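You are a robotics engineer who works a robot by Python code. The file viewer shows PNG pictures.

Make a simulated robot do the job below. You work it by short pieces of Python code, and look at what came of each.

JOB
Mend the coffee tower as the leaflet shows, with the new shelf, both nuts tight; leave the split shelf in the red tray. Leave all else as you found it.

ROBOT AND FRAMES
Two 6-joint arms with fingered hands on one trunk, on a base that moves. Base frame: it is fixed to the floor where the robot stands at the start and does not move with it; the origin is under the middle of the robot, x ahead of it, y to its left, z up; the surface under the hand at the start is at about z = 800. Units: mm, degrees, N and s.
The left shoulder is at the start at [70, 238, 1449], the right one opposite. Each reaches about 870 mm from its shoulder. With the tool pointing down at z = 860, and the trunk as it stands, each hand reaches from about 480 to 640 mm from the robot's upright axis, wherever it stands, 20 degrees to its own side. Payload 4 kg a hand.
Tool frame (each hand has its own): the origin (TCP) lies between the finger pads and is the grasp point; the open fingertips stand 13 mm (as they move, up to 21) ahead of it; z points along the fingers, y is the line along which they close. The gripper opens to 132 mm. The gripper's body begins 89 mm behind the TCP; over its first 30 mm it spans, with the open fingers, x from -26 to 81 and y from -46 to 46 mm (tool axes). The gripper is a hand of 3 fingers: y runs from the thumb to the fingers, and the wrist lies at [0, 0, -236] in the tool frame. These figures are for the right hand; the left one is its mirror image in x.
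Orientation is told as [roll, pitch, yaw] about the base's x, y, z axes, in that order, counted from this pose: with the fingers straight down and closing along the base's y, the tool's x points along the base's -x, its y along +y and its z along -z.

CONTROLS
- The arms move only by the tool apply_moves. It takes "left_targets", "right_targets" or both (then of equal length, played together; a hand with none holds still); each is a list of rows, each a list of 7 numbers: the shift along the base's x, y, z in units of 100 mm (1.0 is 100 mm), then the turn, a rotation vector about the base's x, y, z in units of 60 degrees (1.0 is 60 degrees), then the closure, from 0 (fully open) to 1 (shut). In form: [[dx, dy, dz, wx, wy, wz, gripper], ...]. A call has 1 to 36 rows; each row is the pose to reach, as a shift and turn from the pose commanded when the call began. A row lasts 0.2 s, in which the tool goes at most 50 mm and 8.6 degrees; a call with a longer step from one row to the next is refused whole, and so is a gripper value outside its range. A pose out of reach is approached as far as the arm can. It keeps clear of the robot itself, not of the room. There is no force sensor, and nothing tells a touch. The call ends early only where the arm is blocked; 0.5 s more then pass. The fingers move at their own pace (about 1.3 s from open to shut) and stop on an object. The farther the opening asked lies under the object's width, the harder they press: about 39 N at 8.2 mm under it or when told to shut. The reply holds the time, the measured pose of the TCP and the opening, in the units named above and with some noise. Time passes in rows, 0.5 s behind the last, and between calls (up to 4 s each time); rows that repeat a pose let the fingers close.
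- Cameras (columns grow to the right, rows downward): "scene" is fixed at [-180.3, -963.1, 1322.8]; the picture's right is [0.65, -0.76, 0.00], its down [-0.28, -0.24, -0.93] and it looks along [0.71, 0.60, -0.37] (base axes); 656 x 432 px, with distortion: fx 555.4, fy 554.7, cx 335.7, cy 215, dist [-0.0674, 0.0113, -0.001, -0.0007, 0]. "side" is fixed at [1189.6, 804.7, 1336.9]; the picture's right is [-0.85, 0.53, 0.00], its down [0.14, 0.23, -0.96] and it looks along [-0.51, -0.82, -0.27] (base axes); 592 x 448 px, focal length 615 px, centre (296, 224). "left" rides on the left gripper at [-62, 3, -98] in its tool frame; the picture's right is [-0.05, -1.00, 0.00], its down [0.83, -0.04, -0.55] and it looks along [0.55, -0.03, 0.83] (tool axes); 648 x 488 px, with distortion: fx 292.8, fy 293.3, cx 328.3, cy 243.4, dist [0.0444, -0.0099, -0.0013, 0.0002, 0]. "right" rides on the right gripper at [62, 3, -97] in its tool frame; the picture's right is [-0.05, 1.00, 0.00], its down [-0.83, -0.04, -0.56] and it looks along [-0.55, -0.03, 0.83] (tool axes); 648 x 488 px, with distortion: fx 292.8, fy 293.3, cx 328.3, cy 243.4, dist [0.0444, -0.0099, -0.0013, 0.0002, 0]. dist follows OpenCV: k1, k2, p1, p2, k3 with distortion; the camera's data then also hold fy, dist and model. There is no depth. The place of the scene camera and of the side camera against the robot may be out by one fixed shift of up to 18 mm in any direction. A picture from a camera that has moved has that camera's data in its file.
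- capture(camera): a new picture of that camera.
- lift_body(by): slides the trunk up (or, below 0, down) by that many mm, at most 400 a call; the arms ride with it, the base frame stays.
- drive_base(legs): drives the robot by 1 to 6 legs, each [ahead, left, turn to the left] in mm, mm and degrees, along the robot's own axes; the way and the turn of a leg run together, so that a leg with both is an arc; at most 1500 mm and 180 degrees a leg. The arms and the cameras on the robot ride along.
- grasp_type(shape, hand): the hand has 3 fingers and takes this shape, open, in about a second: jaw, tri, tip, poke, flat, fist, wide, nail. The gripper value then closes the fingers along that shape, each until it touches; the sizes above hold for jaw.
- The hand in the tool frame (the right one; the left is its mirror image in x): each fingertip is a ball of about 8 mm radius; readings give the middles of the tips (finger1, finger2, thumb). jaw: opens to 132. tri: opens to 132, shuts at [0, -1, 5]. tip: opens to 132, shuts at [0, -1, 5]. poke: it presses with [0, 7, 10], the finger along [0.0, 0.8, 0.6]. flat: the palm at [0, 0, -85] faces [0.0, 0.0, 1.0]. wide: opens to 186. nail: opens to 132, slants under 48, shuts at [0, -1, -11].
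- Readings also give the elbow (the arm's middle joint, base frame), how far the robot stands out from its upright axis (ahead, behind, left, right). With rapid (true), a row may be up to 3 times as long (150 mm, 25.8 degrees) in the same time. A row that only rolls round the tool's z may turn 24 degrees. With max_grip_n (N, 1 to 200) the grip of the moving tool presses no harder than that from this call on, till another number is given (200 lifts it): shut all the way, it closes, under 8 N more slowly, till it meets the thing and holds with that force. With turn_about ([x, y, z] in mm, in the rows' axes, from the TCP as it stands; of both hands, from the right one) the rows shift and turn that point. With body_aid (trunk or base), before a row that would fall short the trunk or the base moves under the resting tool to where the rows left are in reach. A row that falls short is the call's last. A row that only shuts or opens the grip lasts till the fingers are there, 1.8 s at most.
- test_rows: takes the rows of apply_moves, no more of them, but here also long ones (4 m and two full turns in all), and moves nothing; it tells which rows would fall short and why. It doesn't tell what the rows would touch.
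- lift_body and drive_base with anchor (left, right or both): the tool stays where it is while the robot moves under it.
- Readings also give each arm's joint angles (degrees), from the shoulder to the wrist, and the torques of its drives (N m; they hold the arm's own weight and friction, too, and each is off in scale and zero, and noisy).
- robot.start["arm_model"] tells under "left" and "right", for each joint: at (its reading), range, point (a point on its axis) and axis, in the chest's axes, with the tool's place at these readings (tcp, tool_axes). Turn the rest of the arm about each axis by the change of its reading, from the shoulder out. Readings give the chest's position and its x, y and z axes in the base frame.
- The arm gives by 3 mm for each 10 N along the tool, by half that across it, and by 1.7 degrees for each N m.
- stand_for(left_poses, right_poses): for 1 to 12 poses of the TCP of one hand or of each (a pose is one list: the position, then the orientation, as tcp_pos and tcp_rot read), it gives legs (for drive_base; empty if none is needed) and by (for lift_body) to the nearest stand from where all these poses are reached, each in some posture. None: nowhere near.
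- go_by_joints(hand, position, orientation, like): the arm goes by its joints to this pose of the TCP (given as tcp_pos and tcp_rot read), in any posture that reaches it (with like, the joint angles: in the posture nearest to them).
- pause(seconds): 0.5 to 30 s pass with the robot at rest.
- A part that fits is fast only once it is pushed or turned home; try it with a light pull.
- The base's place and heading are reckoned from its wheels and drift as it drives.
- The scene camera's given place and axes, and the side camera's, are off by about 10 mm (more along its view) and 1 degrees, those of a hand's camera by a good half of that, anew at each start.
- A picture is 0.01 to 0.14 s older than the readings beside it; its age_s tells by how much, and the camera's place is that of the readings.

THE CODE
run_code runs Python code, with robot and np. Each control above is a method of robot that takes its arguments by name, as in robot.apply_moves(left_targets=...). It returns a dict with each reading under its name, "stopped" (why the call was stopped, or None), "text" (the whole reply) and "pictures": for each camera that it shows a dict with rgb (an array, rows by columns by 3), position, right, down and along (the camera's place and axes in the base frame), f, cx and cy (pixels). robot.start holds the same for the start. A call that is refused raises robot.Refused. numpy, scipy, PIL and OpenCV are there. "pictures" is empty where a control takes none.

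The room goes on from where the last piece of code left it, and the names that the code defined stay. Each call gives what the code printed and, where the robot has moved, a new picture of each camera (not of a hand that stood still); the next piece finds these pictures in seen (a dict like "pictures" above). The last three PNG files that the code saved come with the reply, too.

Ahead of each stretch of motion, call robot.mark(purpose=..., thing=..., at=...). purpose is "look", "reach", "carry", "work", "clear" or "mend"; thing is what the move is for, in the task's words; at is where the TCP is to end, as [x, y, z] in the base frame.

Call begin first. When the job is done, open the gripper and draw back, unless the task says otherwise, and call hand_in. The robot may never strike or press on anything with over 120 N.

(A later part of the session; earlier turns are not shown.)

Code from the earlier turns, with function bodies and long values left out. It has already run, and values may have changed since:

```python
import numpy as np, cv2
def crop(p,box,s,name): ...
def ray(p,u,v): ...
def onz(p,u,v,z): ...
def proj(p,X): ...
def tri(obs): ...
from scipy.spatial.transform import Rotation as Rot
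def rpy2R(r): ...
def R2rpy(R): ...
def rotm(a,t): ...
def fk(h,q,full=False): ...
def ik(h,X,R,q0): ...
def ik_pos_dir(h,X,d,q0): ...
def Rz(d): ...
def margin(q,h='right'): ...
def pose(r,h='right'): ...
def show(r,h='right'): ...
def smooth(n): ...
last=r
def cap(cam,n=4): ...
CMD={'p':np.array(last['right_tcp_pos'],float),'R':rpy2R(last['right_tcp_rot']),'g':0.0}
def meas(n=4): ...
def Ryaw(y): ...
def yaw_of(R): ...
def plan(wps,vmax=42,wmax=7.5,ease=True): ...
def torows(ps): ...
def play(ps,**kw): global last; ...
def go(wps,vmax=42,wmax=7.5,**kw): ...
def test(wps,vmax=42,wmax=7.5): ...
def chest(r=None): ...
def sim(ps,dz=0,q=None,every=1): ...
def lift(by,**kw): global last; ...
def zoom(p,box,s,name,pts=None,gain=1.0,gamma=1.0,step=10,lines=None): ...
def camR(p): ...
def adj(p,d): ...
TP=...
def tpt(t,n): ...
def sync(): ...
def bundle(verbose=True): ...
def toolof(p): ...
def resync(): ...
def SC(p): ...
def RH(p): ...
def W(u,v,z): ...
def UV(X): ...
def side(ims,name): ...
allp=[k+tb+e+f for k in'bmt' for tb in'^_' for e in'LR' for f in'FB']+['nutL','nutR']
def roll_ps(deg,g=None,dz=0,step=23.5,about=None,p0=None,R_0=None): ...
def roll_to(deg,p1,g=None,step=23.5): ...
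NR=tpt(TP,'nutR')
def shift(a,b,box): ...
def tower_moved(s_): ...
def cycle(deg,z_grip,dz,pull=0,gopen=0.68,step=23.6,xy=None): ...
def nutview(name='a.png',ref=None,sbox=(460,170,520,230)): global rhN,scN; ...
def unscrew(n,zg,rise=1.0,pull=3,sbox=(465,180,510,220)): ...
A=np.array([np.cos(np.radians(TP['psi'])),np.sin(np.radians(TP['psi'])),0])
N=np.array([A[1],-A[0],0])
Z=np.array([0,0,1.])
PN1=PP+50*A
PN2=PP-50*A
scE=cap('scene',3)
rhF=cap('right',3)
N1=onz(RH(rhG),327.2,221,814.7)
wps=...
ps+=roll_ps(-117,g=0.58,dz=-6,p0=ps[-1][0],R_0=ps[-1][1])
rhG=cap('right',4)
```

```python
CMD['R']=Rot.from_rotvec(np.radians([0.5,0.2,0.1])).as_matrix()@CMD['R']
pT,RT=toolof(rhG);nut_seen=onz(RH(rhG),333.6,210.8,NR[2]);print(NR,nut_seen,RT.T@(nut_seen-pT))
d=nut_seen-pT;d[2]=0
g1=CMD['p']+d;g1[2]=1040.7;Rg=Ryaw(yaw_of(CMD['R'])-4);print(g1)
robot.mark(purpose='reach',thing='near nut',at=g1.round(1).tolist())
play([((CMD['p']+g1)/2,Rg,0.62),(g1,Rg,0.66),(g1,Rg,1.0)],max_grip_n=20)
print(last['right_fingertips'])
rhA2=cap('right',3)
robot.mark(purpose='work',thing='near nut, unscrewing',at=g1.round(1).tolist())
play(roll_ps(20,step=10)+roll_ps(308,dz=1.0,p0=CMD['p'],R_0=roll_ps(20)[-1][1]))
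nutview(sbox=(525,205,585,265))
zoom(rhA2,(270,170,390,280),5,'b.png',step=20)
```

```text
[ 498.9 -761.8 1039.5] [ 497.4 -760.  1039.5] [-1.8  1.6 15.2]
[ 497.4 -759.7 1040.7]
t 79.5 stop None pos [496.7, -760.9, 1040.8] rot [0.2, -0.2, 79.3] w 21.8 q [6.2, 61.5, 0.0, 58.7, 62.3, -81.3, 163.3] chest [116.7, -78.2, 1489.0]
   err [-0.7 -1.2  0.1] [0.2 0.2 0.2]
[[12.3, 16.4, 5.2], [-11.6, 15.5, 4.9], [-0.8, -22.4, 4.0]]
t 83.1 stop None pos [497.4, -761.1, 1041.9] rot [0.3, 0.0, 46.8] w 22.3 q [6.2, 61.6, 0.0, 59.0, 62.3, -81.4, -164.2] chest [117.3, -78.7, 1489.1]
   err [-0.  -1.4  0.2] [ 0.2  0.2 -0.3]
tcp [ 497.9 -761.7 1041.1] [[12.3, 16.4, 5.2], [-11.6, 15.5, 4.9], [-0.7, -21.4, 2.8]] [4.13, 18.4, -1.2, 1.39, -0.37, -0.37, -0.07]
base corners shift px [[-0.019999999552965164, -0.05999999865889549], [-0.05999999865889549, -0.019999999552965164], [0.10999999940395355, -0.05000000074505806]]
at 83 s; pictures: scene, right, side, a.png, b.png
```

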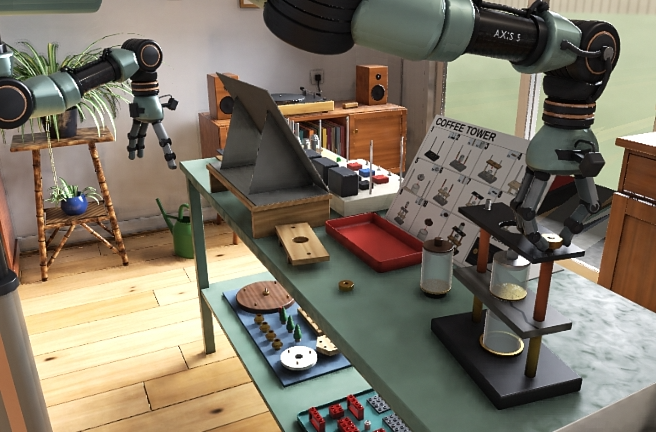

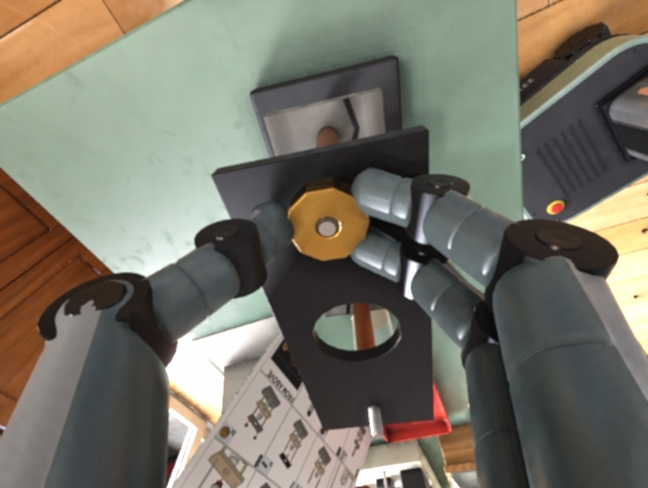

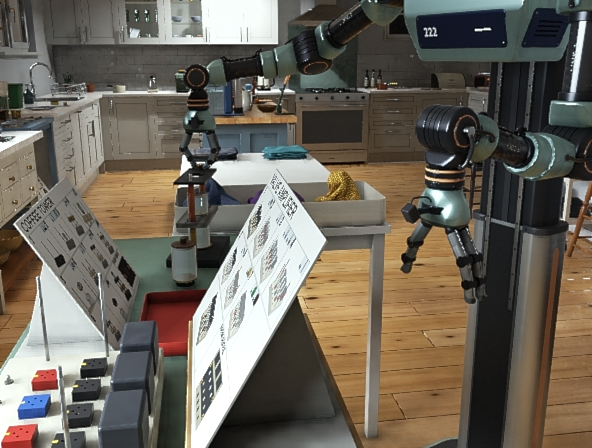

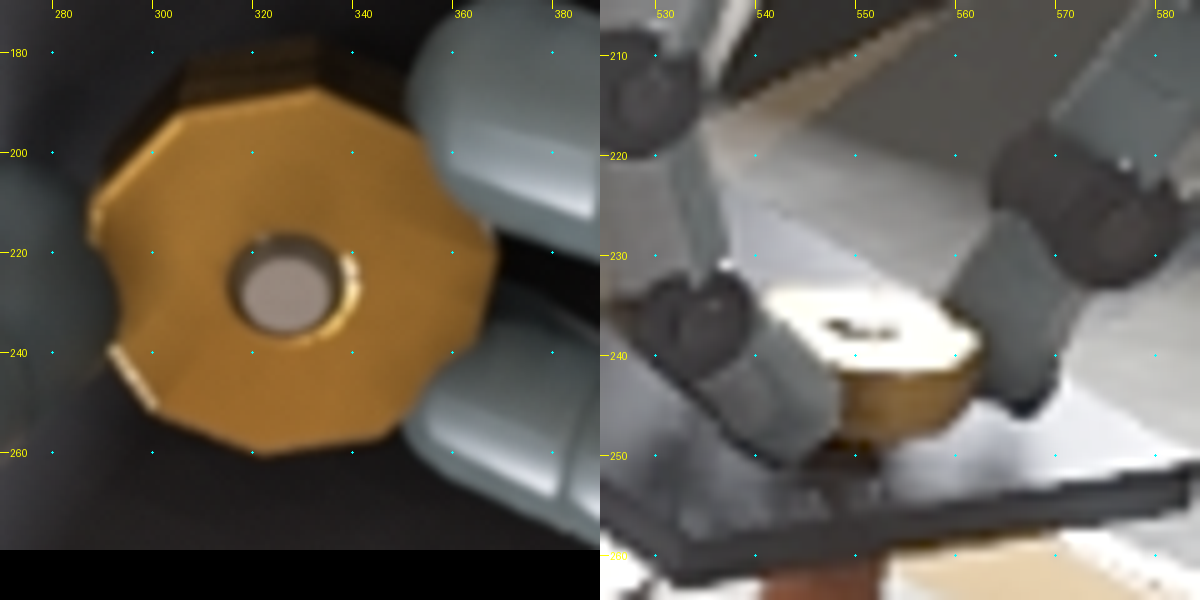

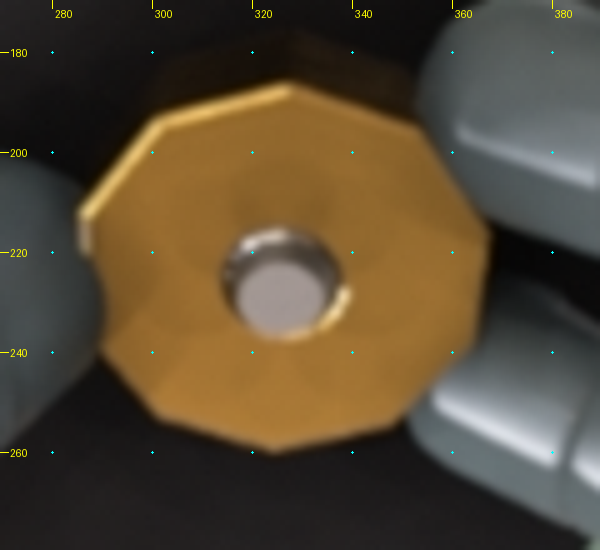

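```python
zg=1041.7
for k in range(2):
    play(cycle(328,zg,1.0),max_grip_n=20);zg+=1.0
    if last['stopped']: break
zg=unscrew(3,zg,sbox=(528,220,573,260))
```

```text
t 91.6 stop None pos [497.9, -760.2, 1043.4] rot [0.3, -0.2, 47.6] w 21.4 q [5.8, 61.9, 0.0, 59.4, 62.8, -81.4, -164.4] chest [119.3, -77.9, 1489.8]
   err [ 0.5 -0.5  0.7] [0.4 0.1 0.5]
t 100.3 stop None pos [499.1, -760.8, 1044.4] rot [0.2, -0.2, 47.3] w 21.3 q [5.6, 62.1, 0.0, 59.8, 63.0, -81.3, -164.0] chest [118.2, -77.9, 1489.2]
   err [ 1.7 -1.1  0.7] [0.3 0.  0.2]
t 108.8 stop None pos [500.5, -758.1, 1045.3] rot [0.3, -0.1, 47.2] w 21.7 q [5.7, 62.1, 0.0, 60.1, 63.0, -81.6, -163.7] chest [120.7, -77.4, 1489.9]
   err [ 3.1  1.6 -2.4] [0.3 0.2 0.1]
   stroke 0 ez -2.1 tq [2.93, 23.71, -1.17, 0.66, -1.63, -0.77, 0.04] [[12.9, 17.5, 5.0], [-12.0, 11.0, 4.1], [0.0, -19.9, 3.4]]
t 117.3 stop None pos [496.6, -761.2, 1049.5] rot [0.2, 0.2, 47.3] w 21.3 q [4.8, 63.0, 0.0, 60.9, 63.5, -81.7, -163.1] chest [118.8, -77.5, 1490.2]
   err [-0.8 -1.5  0.8] [-0.   0.3  0.2]
   stroke 1 ez 1.33 tq [2.92, 18.21, -1.18, 1.93, 0.02, -0.6, -0.02] [[11.8, 15.5, 4.2], [-11.9, 14.1, 4.3], [-0.4, -21.4, 4.6]]
base corners shift px [[-0.10999999940395355, -0.029999999329447746], [-0.11999999731779099, -0.0], [0.05000000074505806, -0.019999999552965164]]
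at 117 s; pictures: scene, right, side, a.png
```

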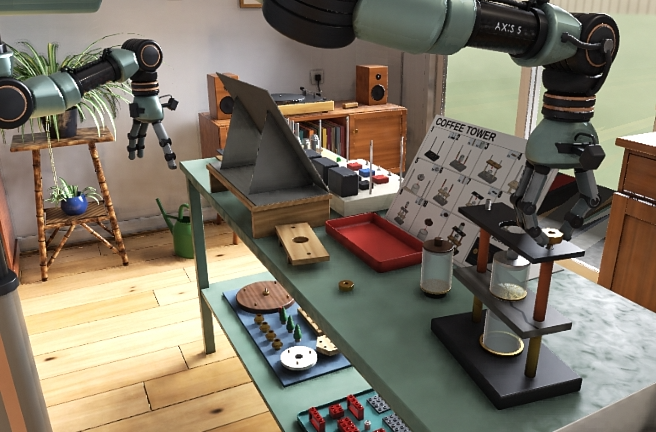

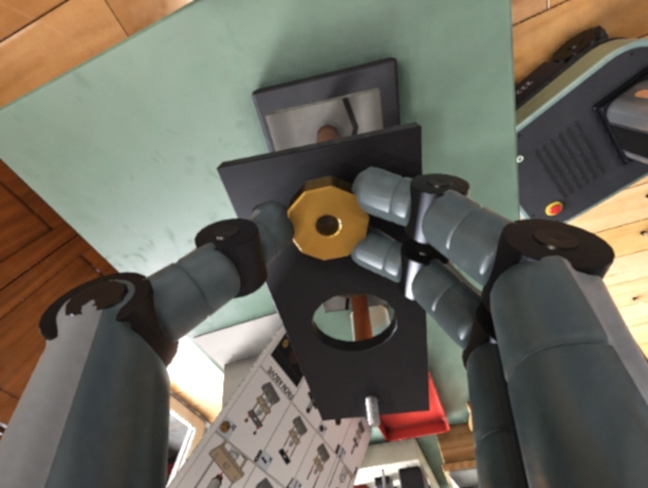

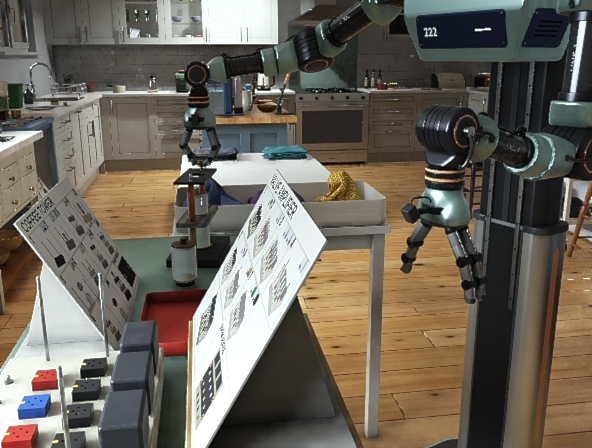

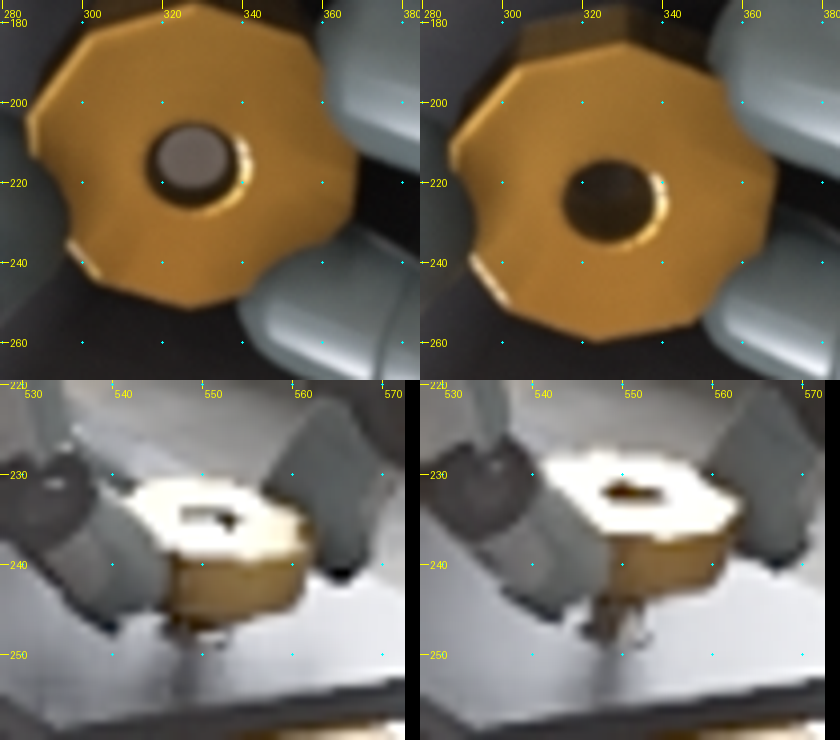

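```python
rhD2=cap('right',3);NUTR_FREE=(CMD['p'].copy(),toolof(rhD2)[0],np.array(last['right_tcp_pos']))
p=CMD['p'].copy()
robot.mark(purpose='carry',thing='near nut, to the table',at=(PN2+Z*815).round(1).tolist())
wps=[(p+Z*14,None,None,7),(p+Z*24+[6,10,0],None,None,20),((535,-660,1072),Ryaw(50),None),((535,-560,1058),Ryaw(52),None),((518,-475,945),Ryaw(55),None),(PN2+Z*855,None,None),(PN2+Z*826,None,None),(PN2+Z*814.3,None,None,6)]
ps=plan(wps,40,8.3);q=sim(ps,every=3)
play(ps)
rhF2=cap('right',3);print(toolof(rhF2)[0],last['right_joint torques'],last['right_fingertips'])
zoom(rhF2,(220,150,440,420),3,'a.png',step=20,pts=proj(RH(rhF2),[N1]))
```

```text
0 [ 497.4 -759.7 1052.1] 47 [   5.8   62.6   59.9   63.1  -81.8 -163.7] 0.0
3 [ 511.2 -727.7 1072.5] 48 [   2.9   64.6   69.2   65.1  -83.9 -156.5] 0.0
6 [ 535.  -617.3 1066. ] 51 [   1.2   57.4   87.8   57.4  -90.  -142.6] 0.0
9 [ 528.2 -526.  1012.8] 53 [  -1.3   42.5   96.1   42.6  -93.1 -139. ] 0.0
12 [ 516.1 -465.9  917. ] 55 [  -2.7   25.6   88.9   25.6  -86.3 -145.3] 0.0
15 [ 512.  -445.7  822.9] 55 [   1.3   17.    69.5   17.9  -71.8 -151. ] 0.0
17 [ 512.  -445.7  814.3] 55 [   2.1   16.5   67.    17.6  -70.1 -151.6] 0.0
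t 121.7 stop None pos [510.4, -445.2, 814.7] rot [0.3, 0.2, 54.7] w 21.8 q [1.9, 16.5, 0.0, 67.6, 17.5, -70.7, -151.1] chest [116.0, -76.6, 1490.4]
   err [-1.6  0.5  0.4] [ 0.   0.4 -0.3]
[ 511.6 -445.2  814.6] [3.37, 4.47, -1.55, 3.64, -0.14, 0.27, -0.01] [[11.8, 15.5, 4.2], [-11.9, 14.1, 4.3], [-0.4, -21.4, 4.6]]
at 122 s; pictures: scene, right, side, a.png
```

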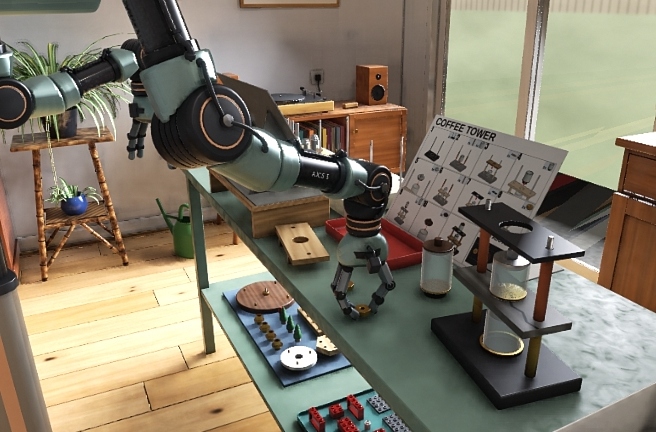

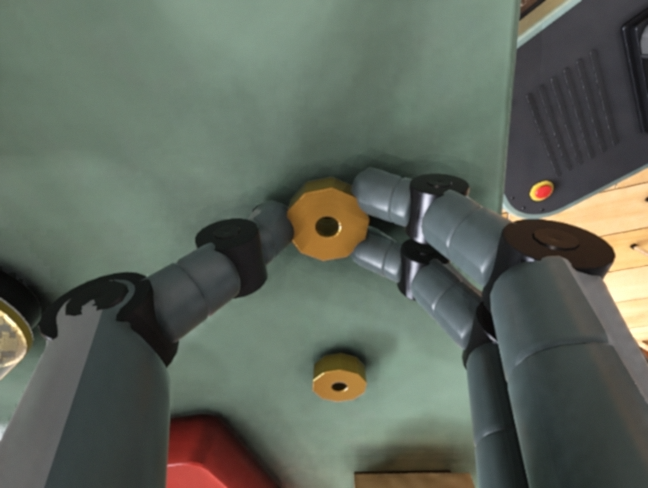

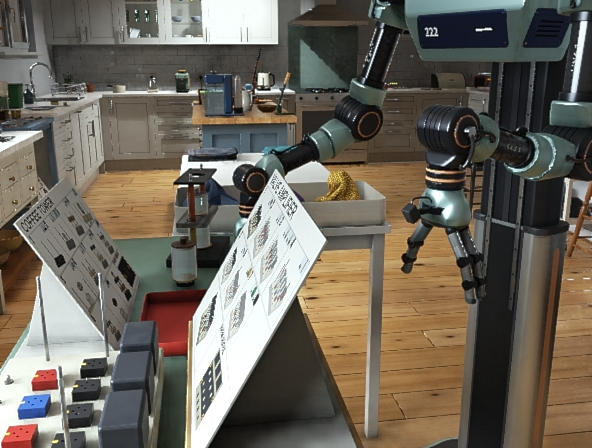

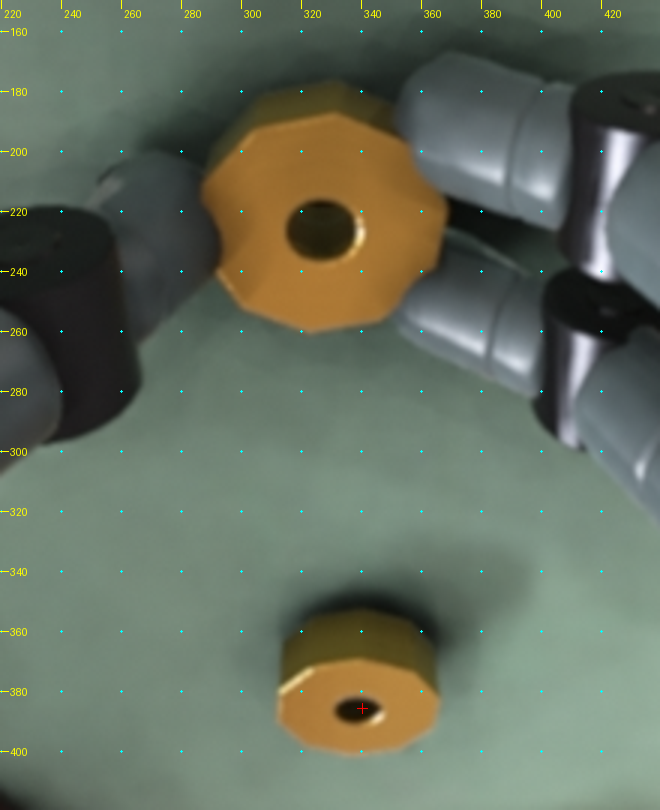

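```python
NUT2_PARK=(CMD['p'].copy(),toolof(rhF2)[0],np.array(last['right_tcp_pos']))
robot.mark(purpose='clear',thing='near nut',at=(PN2+Z*850).round(1).tolist())
play([(CMD['p'].copy(),CMD['R'],0.66)])
C=np.array([TP['cx'],TP['cy'],0]);PSI=TP['psi']
robot.mark(purpose='reach',thing='top plate',at=(C+Z*1027).round(1).tolist())
wps=[(PN2+Z*850,None,0.6,30),((520,-480,965),None,0.3),((540,-565,1066),Ryaw(PSI),0.18),((545,-660,1068),None,0.18),(C+Z*1046,None,0.18,25)]
go(wps,42)
rhH=cap('right',4);scH=cap('scene',4);print(toolof(rhH)[0],last['right_fingertips'])
zoom(rhH,(130,0,530,400),3,'a.png',gamma=.7,step=20,pts=proj(RH(rhH),[tpt(TP,k) for k in allp]))
zoom(scH,(440,160,600,280),7,'b.png',gamma=.7,pts=proj(SC(scH),[tpt(TP,k) for k in allp]))
```

```text
t 123.2 stop None pos [510.8, -446.4, 813.4] rot [0.3, 0.3, 54.7] w 40.8 q [2.0, 16.5, 0.0, 67.3, 17.5, -70.5, -151.2] chest [116.2, -76.8, 1490.2]
   err [-1.2 -0.7 -0.9] [-0.1  0.4 -0.3]
t 127.0 stop None pos [541.5, -697.6, 1046.7] rot [0.2, 0.3, 55.5] w 105.6 q [10.2, 55.2, 0.0, 68.4, 53.7, -87.6, -163.1] chest [116.9, -77.1, 1489.6]
   err [-1.4 -0.4  0.7] [-0.1  0.3 -0.2]
[ 542.6 -696.1 1046.4] [[12.8, 62.6, 5.0], [-11.7, 61.8, 5.0], [-0.2, -63.2, 4.3]]
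at 127 s; pictures: scene, right, side, a.png, b.png
```

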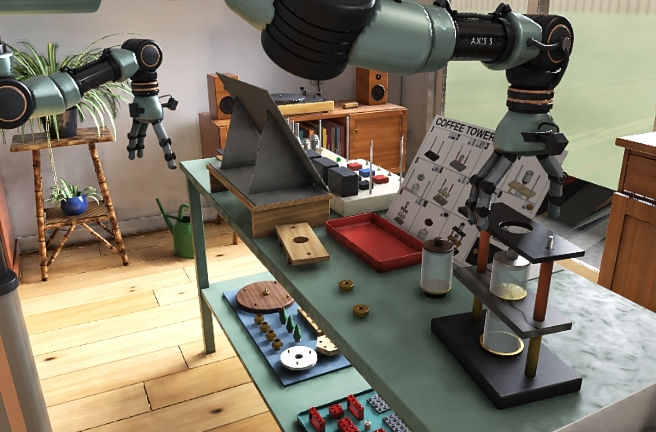

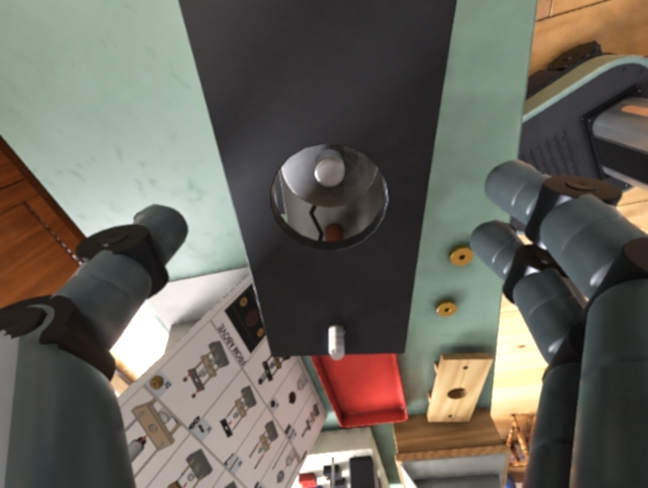

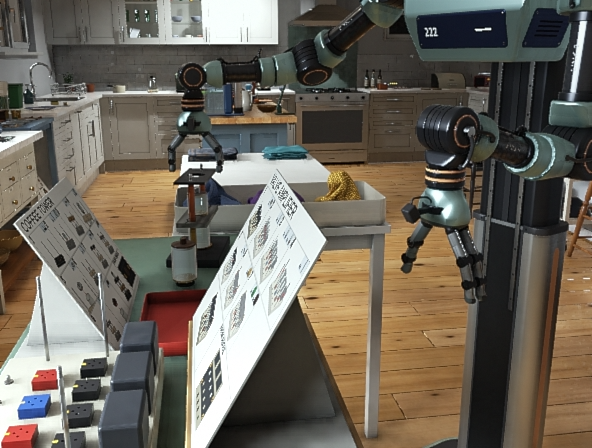

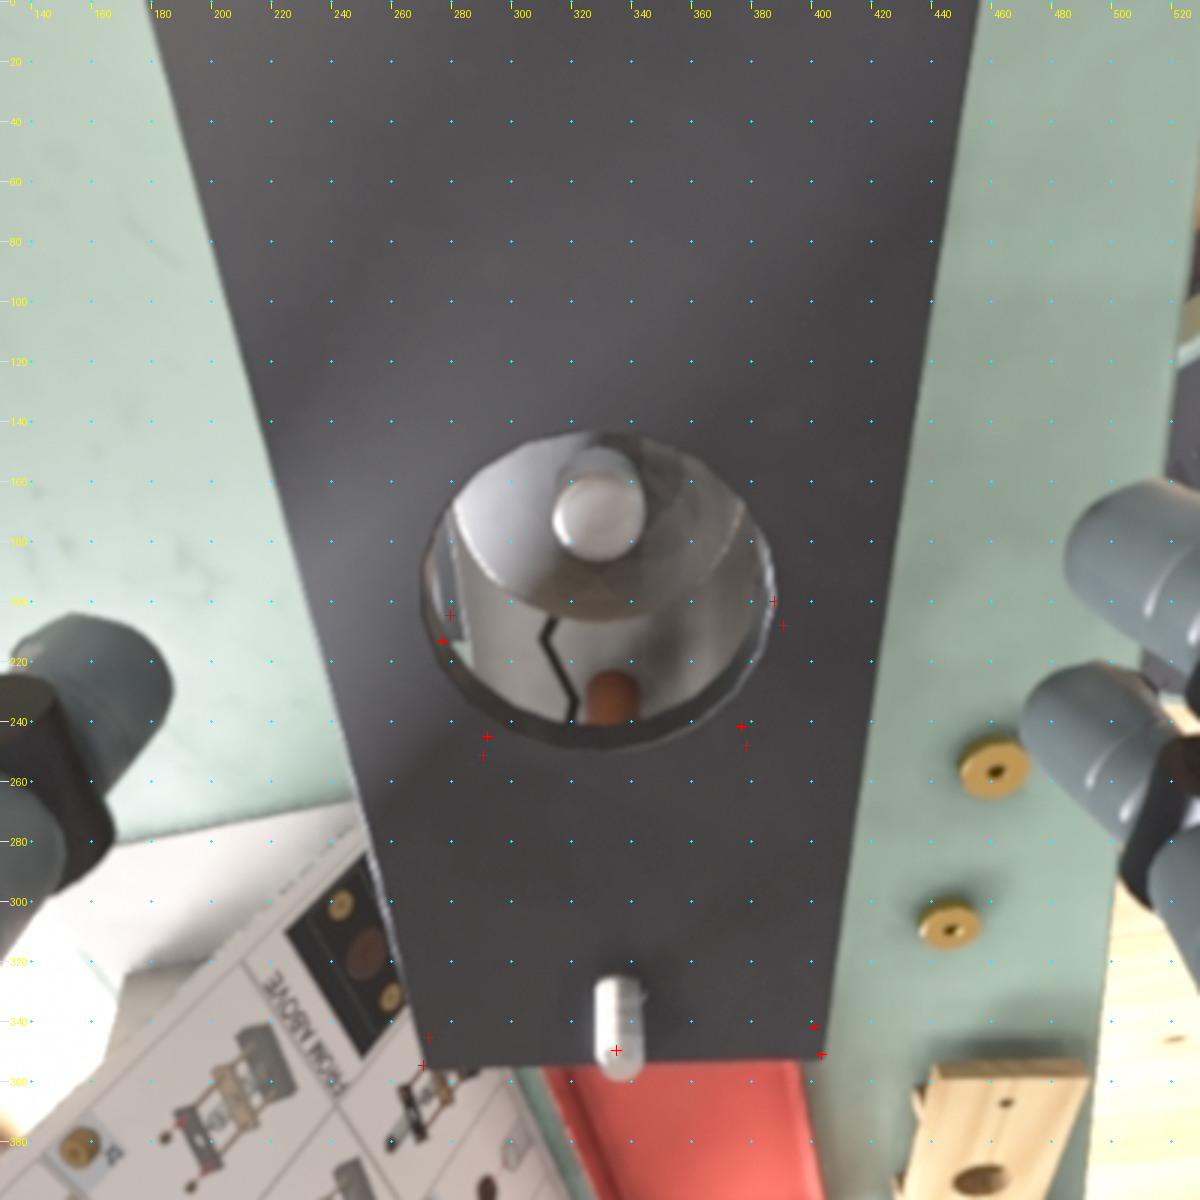

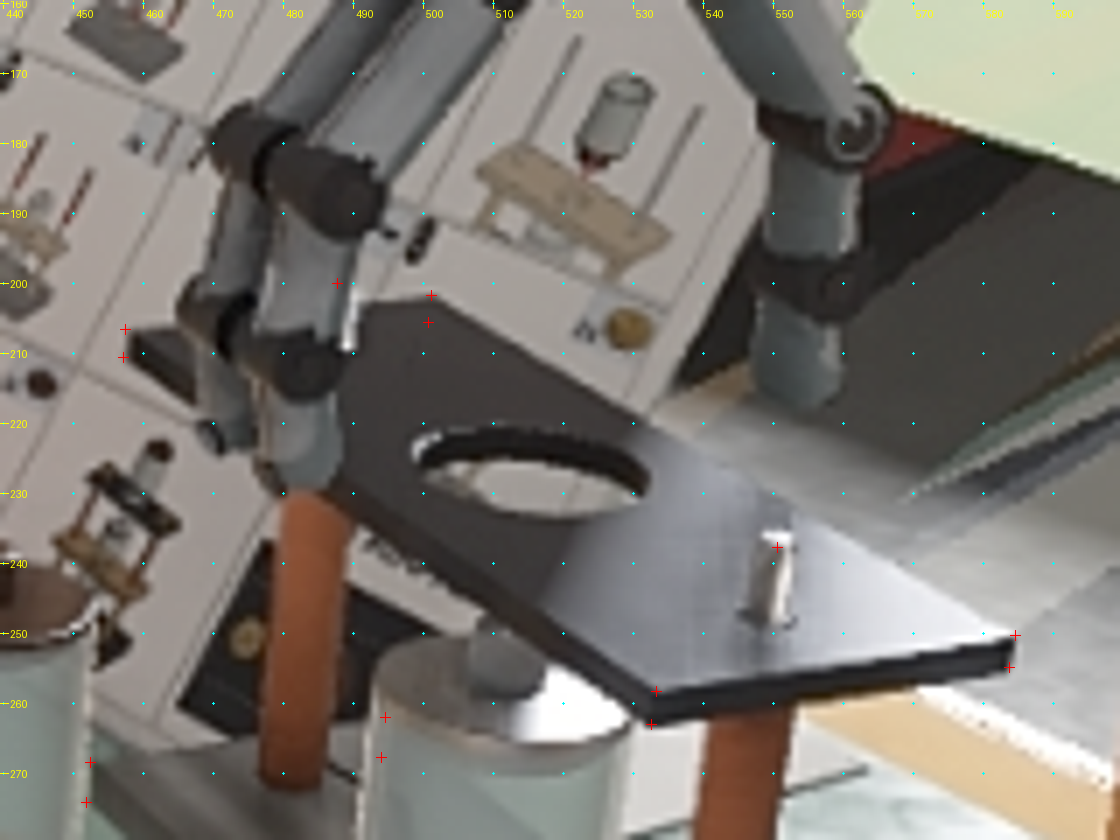

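```python
from scipy.ndimage import map_coordinates,gaussian_filter
def edge_px(p,X1,X2,n=25,w=6,img=None):
    img=(p['rgb'] if img is None else img).astype(float)
    Xs=np.linspace(X1,X2,n);uv=proj(p,Xs);t=np.gradient(uv,axis=0);t/=np.linalg.norm(t,axis=1)[:,None];nn=np.c_[-t[:,1],t[:,0]]
    s=np.arange(-w,w+.01,.25);out=[]
    for c,tt,m in zip(uv,t,nn):
        pr=0
        for k in(-1,0,1):
            q=c+k*tt+s[:,None]*m
            pr=pr+np.stack([map_coordinates(img[:,:,ch],[q[:,1],q[:,0]],order=1,mode='nearest') for ch in range(3)],1)/3
        g=np.linalg.norm(np.gradient(gaussian_filter(pr,(2,0)),axis=0),axis=1);i=int(np.argmax(g))
        lo,hi=max(0,i-4),min(len(s),i+5);ww=np.clip(g[lo:hi]-g[i]*.6,0,None)
        out.append([*(c+m*(ww@s[lo:hi]/ww.sum())),g[i]*4])
    return np.array(out)
def edge_tool(pic,X1,X2,z,**kw):
    p=RH(pic);e=edge_px(p,X1,X2,**kw);pT,RT=toolof(pic)
    Q=np.array([RT.T@(onz(p,u,v,z)-pT) for u,v,_ in e]);k=np.ones(len(Q),bool)
    ax=0 if np.ptp(Q[:,0])>np.ptp(Q[:,1]) else 1
    for _ in range(4):
        c=np.polyfit(Q[k,ax],Q[k,1-ax],1);res=Q[:,1-ax]-np.polyval(c,Q[:,ax]);k=abs(res)<max(.25,2*np.median(abs(res)))
    return dict(off=round(c[1],2),ang=round(np.degrees(np.arctan(c[0])),2),rms=round(res[k].std(),2),n=int(k.sum()),mid=Q[k].mean(0).round(1).tolist()),e[k,:2]
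def plate_edges(pic,c,a,z,Wd,rng=(-40,90),**kw):
    n=np.array([a[1],-a[0],0]);c=np.array([c[0],c[1],z]);o=[];E=[]
    for sg in(-1,1):
        d,e=edge_tool(pic,c+a*rng[0]+n*sg*Wd/2,c+a*rng[1]+n*sg*Wd/2,z,**kw);o.append(d);E.append(e)
    print('front',o[0],'\nback',o[1],'\n centre y',round((o[0]['off']+o[1]['off'])/2,2),'width',round(o[0]['off']-o[1]['off'],2),'ang',round((o[0]['ang']+o[1]['ang'])/2,2))
    return o,np.vstack(E)
o,E=plate_edges(rhH,C,A,TP['zt'],TP['Wt'])
pT,RT=toolof(rhH)
print('rod top L',RT.T@(onz(RH(rhH),335.8,353.5,1041.5)-pT), tri([(RH(rhH),335.8,353.5),(SC(scE),487.7,199.3)]))
print('nuts',onz(RH(rhH),461.5,256.7,814.7),onz(RH(rhH),446.3,309.3,814.7),PN2,PN1)
```

```text
front {'off': np.float64(39.47), 'ang': np.float64(-0.29), 'rms': np.float64(0.03), 'n': 25, 'mid': [-24.5, 39.6, 20.8]} 
back {'off': np.float64(-40.43), 'ang': np.float64(-0.13), 'rms': np.float64(0.42), 'n': 24, 'mid': [-22.4, -40.3, 20.8]} 
 centre y -0.48 width 79.9 ang -0.21
rod top L [-78.   -0.2   4.2] (array([ 587., -632., 1041.]), [0.4469212516025226, 0.44692125160262625])
nuts [ 510.7 -445.3  814.7] [ 569.2 -365.7  814.7] [ 512.  -445.7    0. ] [ 568.3 -363.     0. ]
at 127 s; pictures: none, as the robot has not moved
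```

```python
g1=C+N*0.4+Z*1026.5;Rg=Ryaw(PSI+0.2)
play([(C+Z*1038,Rg,0.24),(g1,Rg,0.28),(g1,Rg,1.0)],max_grip_n=25)
print(last['right_fingertips'],last['right_joint torques'])
rhI=cap('right',4);scI=cap('scene',4);PLATE_GRIP=(g1.copy(),Rg.copy(),toolof(rhI)[0]);print(toolof(rhI)[0])
o,E=plate_edges(rhI,C,A,TP['zt'],TP['Wt'],rng=(25,90))
robot.mark(purpose='carry',thing='top plate, off the rods',at=(g1+Z*32).round(1).tolist())
go([(g1+Z*32,None,None)],7)
print(last['right_fingertips'],last['right_joint torques'])
rhJ=cap('right',4);scJ=cap('scene',4)
side([zoom(p_,(170,60,490,420),2,None,gamma=.7,step=20) for p_ in(rhI,rhJ)],'a.png')
zoom(scJ,(440,150,600,280),7,'b.png',gamma=.7);tower_moved(scJ)
```

```text
t 129.0 stop None pos [541.7, -696.7, 1027.0] rot [0.2, 0.2, 55.8] w 73.7 q [11.1, 53.0, 0.0, 65.3, 51.6, -86.0, -165.3] chest [117.0, -77.1, 1489.5]
   err [-1.6  0.7  0.5] [-0.1  0.3 -0.1]
[[11.7, 44.2, 5.1], [-11.1, 44.0, 4.5], [-0.3, -47.0, 4.0]] [5.64, 16.29, -1.1, 3.43, -0.21, 0.35, 0.07]
[ 542.8 -696.9 1027.9]
front {'off': np.float64(38.95), 'ang': np.float64(-0.06), 'rms': np.float64(0.03), 'n': 25, 'mid': [-57.2, 39.0, 2.2]} 
back {'off': np.float64(-40.92), 'ang': np.float64(0.68), 'rms': np.float64(0.43), 'n': 25, 'mid': [-58.0, -41.6, 2.1]} 
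 centre y -0.98 width 79.87 ang 0.31
t 130.7 stop None pos [543.5, -696.4, 1058.0] rot [0.2, 0.1, 55.9] w 73.4 q [10.4, 56.4, 0.0, 69.3, 54.9, -88.8, -162.8] chest [117.3, -77.4, 1489.6]
   err [ 0.2  1.  -0.5] [ 0.   0.2 -0. ]
[[11.7, 44.2, 5.1], [-11.1, 44.0, 4.5], [-0.3, -47.0, 4.0]] [4.82, 17.39, -1.31, 3.34, -0.06, 0.04, 0.06]
base corners shift px [[-0.12999999523162842, -0.019999999552965164], [-0.10999999940395355, -0.0], [0.019999999552965164, 0.03999999910593033]]
at 131 s; pictures: scene, right, side, a.png, b.png
```

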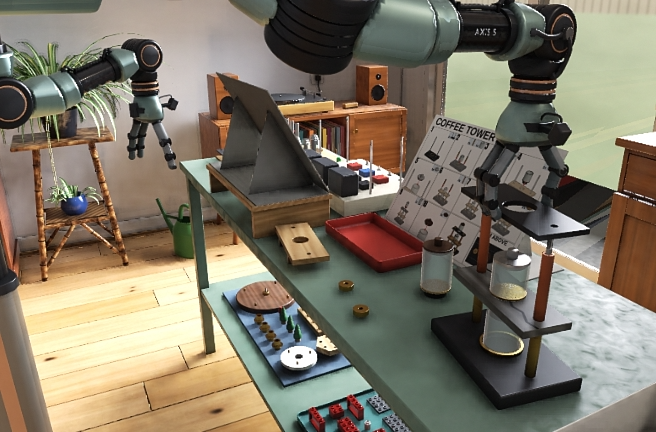

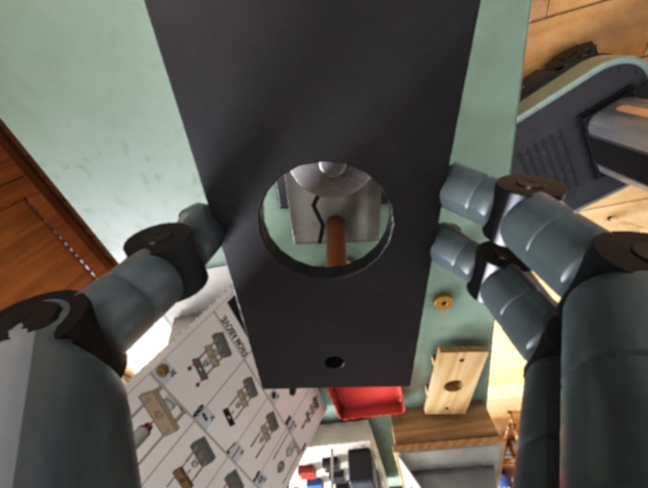

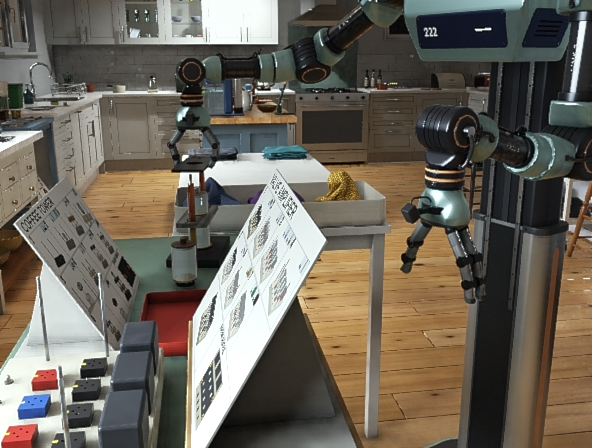

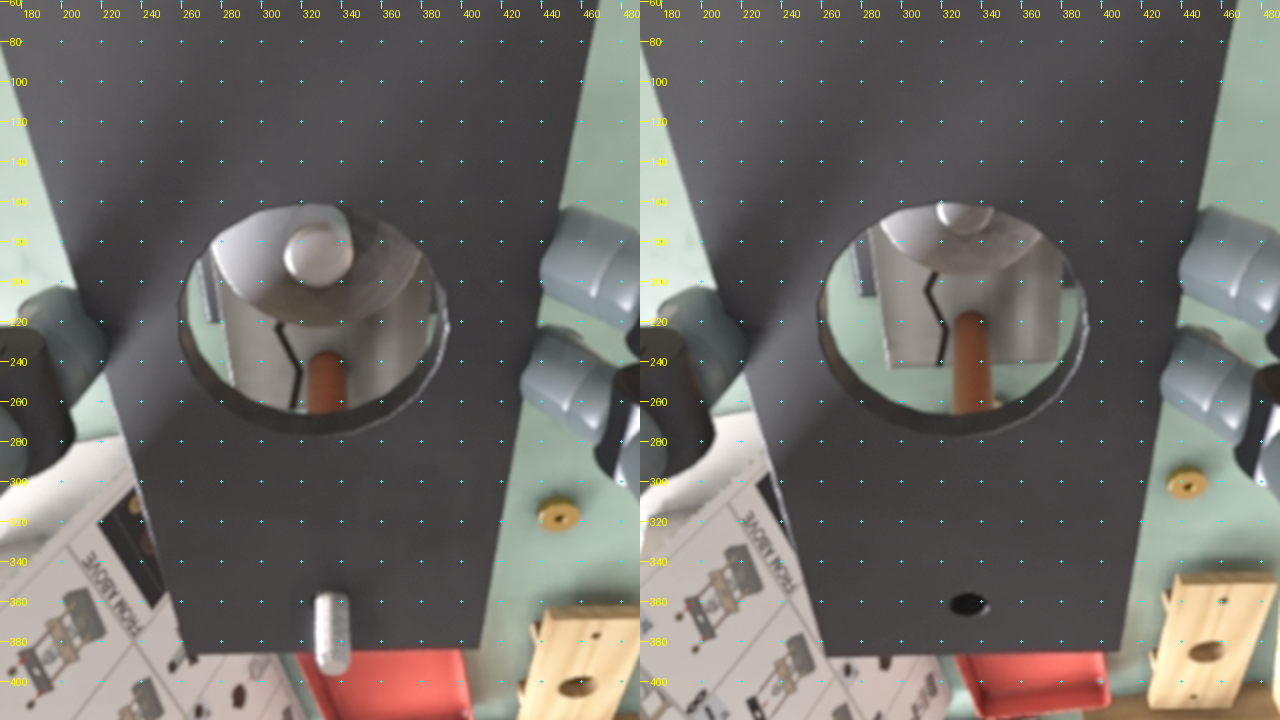

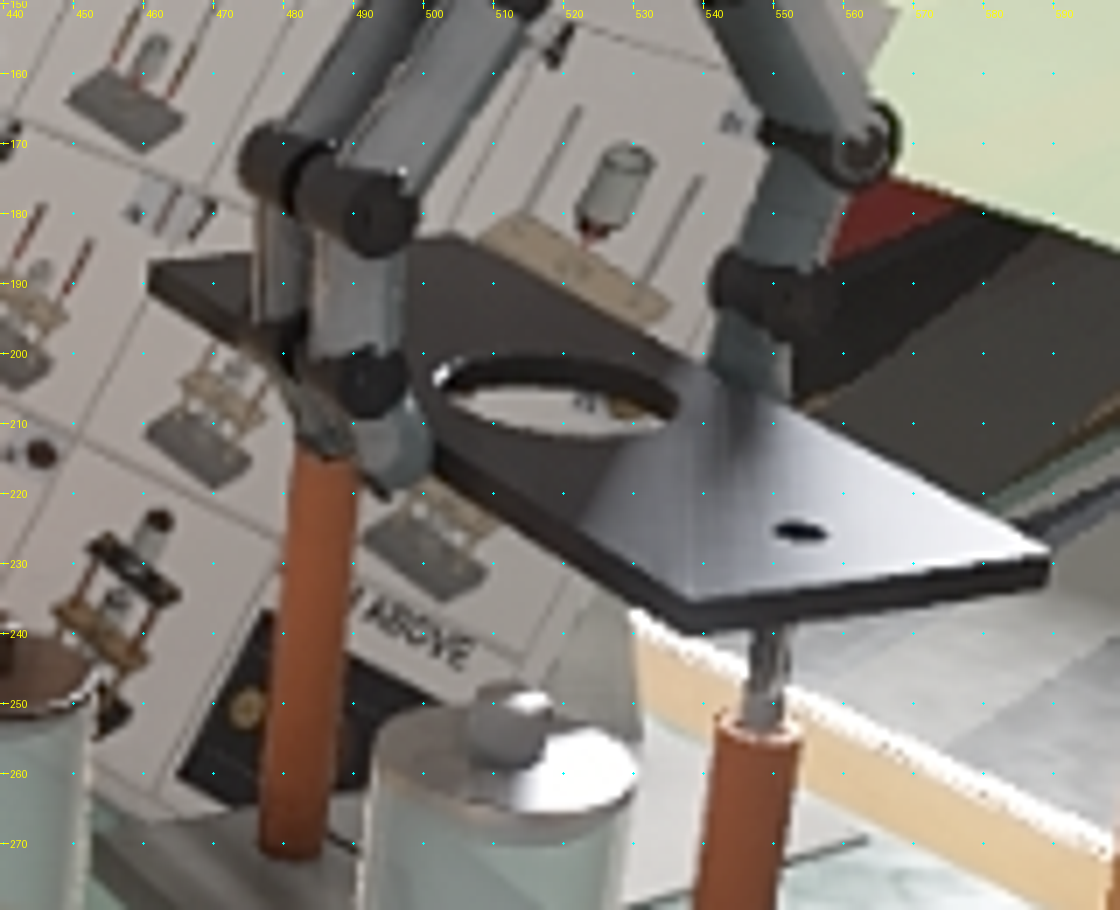

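```python
N2=onz(RH(rhH),461.5,256.7,814.7);N1b=(N1+onz(RH(rhH),446.3,309.3,814.7))/2
PPc=(N1b+N2)/2+np.array([0.7,0,0]);PPc[2]=0;print(PPc)
robot.mark(purpose='carry',thing='top plate, onto the two nuts on the table',at=(PPc+Z*822).round(1).tolist())
wps=[(C-12*N+8*A+Z*1070,None,None,20),(C-60*N+60*A+Z*1072,None,None),(C-130*N+150*A+Z*1020,None,None),(PPc+Z*900,None,None),(PPc+Z*834,None,None),(PPc+Z*821.3,None,None,6)]
ps=plan(wps,40,8.3);q=sim(ps,every=3)
play(ps)
rhK=cap('right',4);scK=cap('scene',4);print(toolof(rhK)[0],last['right_joint torques'],last['right_fingertips'])
side([zoom(p_,(170,60,490,420),2,None,gamma=.7,step=20) for p_ in(rhJ,rhK)],'a.png')
zoom(scK,(300,240,420,350),8,'b.png',gamma=.7)
```

```text
[ 540.2 -405.2    0. ]
0 [ 540.3 -690.4 1064.4] 56 [   9.4   57.1   71.1   56.   -88.9 -161.6] 0.0
3 [ 525.6 -589.8 1061. ] 56 [  -2.1   57.    93.4   57.   -89.8 -142.9] 0.0
6 [ 522.1 -489.9 1007.2] 56 [  -2.2   37.3  100.2   37.5  -96.  -139.6] 0.0
9 [ 537.2 -419.   917.4] 56 [   1.3   17.3   88.2   17.3  -89.5 -146.4] 0.0
12 [ 540.2 -405.2  830. ] 56 [   5.7   11.6   68.    12.   -74.1 -150.3] 0.0
14 [ 540.2 -405.2  821.3] 56 [   6.4   11.3   65.5   11.8  -72.4 -150.7] 0.0
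t 133.9 stop None pos [539.4, -406.1, 822.1] rot [0.2, 0.2, 55.9] w 73.5 q [5.7, 11.2, 0.0, 66.8, 11.6, -73.2, -150.3] chest [116.7, -77.3, 1488.9]
   err [-0.8 -0.9  0.8] [-0.1  0.3 -0. ]
[ 538.2 -405.1  822.9] [4.54, 2.98, -1.24, 4.5, -0.23, 0.3, 0.09] [[11.7, 44.2, 5.1], [-11.1, 44.0, 4.5], [-0.3, -47.0, 4.0]]
at 134 s; pictures: scene, right, side, a.png, b.png
```

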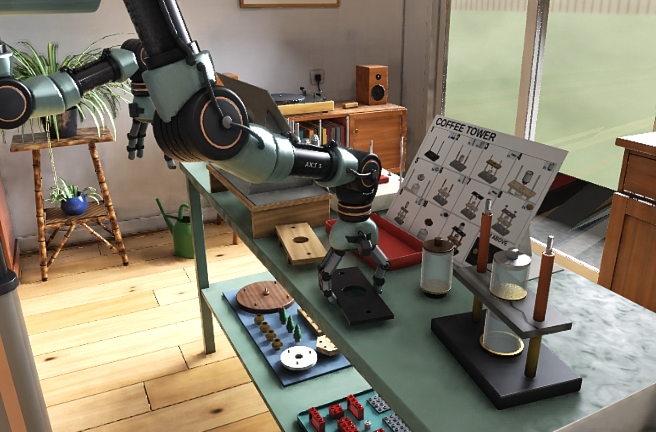

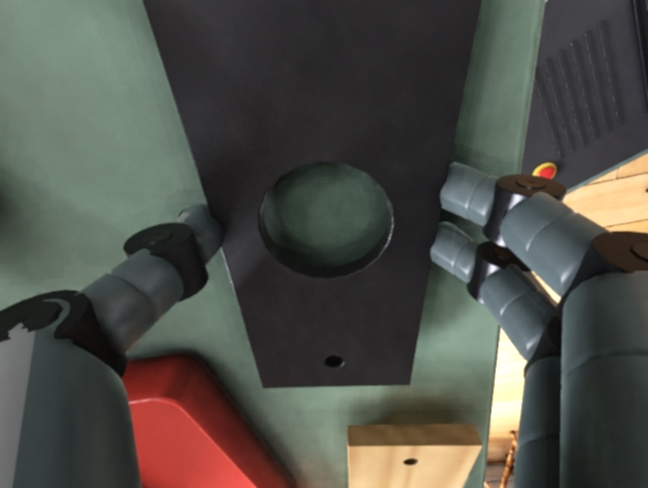

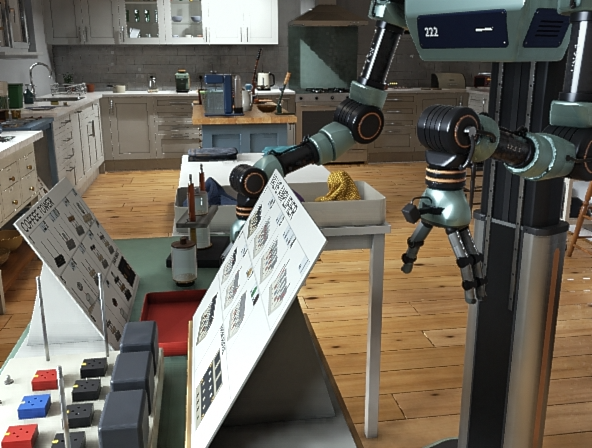

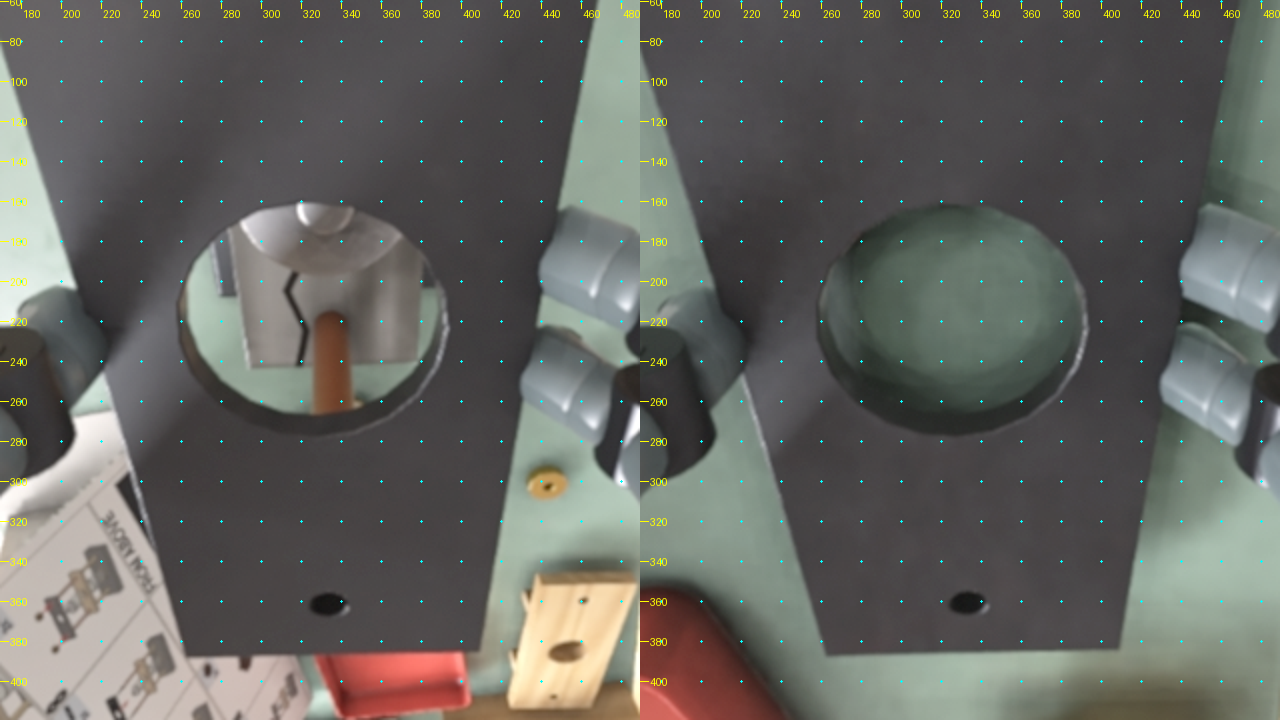

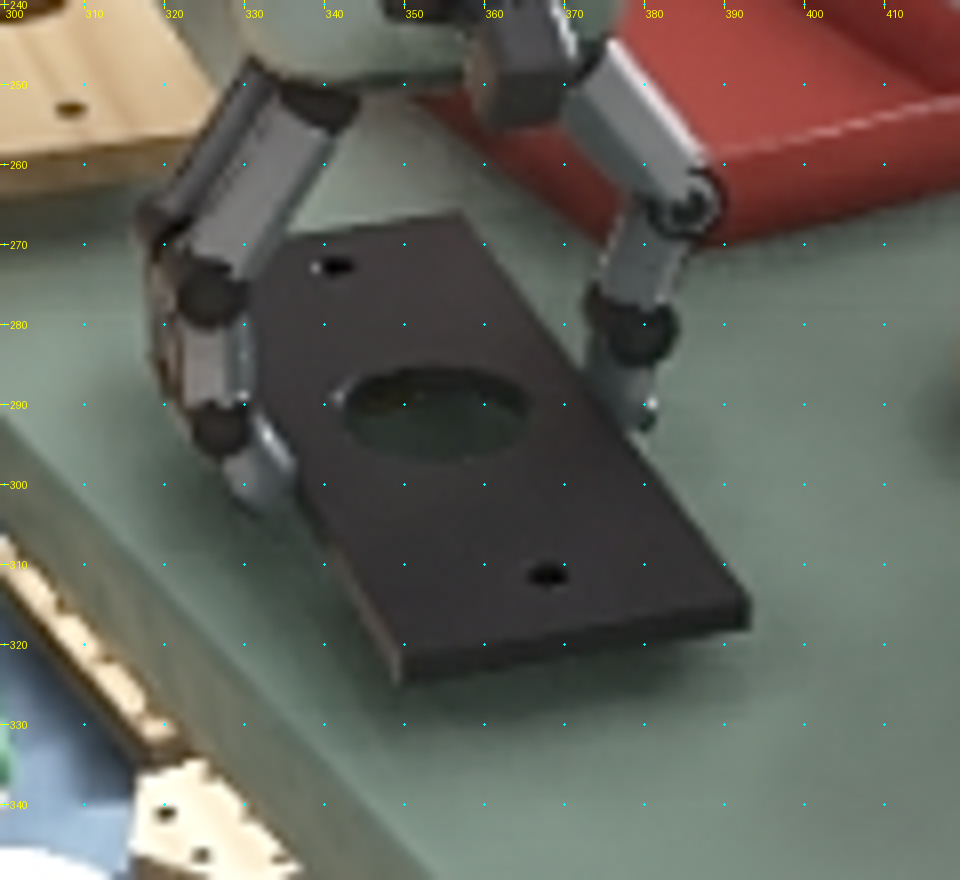

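```python
PLATE_PARK=(CMD['p'].copy(),CMD['R'].copy(),toolof(rhK)[0])
def AN(a,n,z): return C+a*A+n*N+Z*z
robot.mark(purpose='clear',thing='top plate',at=(PPc+Z*860).round(1).tolist())
play([(CMD['p'].copy(),CMD['R'],0.22)])
rhK2=cap('right',3)
robot.mark(purpose='reach',thing='far copper tube',at=AN(78.2,0,982).round(1).tolist())
wps=[(PPc+Z*860,None,None,30),(AN(215,-120,960),None,0.4),(AN(165,-25,995),None,0.5),(AN(125,0,992),None,0.55),(AN(78.2,0,984),None,0.62,25)]
ps=plan(wps,42,8.3);play(ps)
rhL=cap('right',4);scL=cap('scene',4);print(toolof(rhL)[0],last['right_fingertips'])
def circ(c,r,n=40): return [np.array(c)+r*np.array([np.cos(t),np.sin(t),0]) for t in np.linspace(0,2*np.pi,n)]
zoom(rhL,(220,80,440,440),3,'a.png',gamma=.7,step=20,lines=[proj(RH(rhL),circ(AN(78.2,0,z_),r_)) for z_,r_ in((916.9,7.5),(1018.8,7.5),(1041.3,3))])
side([zoom(p_,(170,60,490,420),2,None,gamma=.7,step=20) for p_ in(rhK,rhK2)],'b.png')
```

```text
t 135.8 stop None pos [540.1, -406.2, 820.5] rot [0.2, 0.2, 55.9] w 102.8 q [5.9, 11.2, 0.0, 66.3, 11.6, -72.9, -150.4] chest [116.8, -77.3, 1488.8]
   err [-0.1 -1.  -0.8] [-0.1  0.3 -0. ]
t 138.9 stop None pos [589.2, -635.7, 982.1] rot [0.2, 0.2, 55.9] w 50.3 q [19.2, 39.7, 0.0, 60.4, 37.1, -85.9, -164.1] chest [117.5, -77.0, 1488.8]
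   err [ 2.3 -3.2 -1.9] [-0.1  0.3 -0. ]
[ 588.7 -634.7  982.3] [[11.8, 33.6, 5.1], [-12.6, 33.0, 5.0], [-0.7, -33.5, 4.0]]
at 139 s; pictures: scene, right, side, a.png, b.png
```

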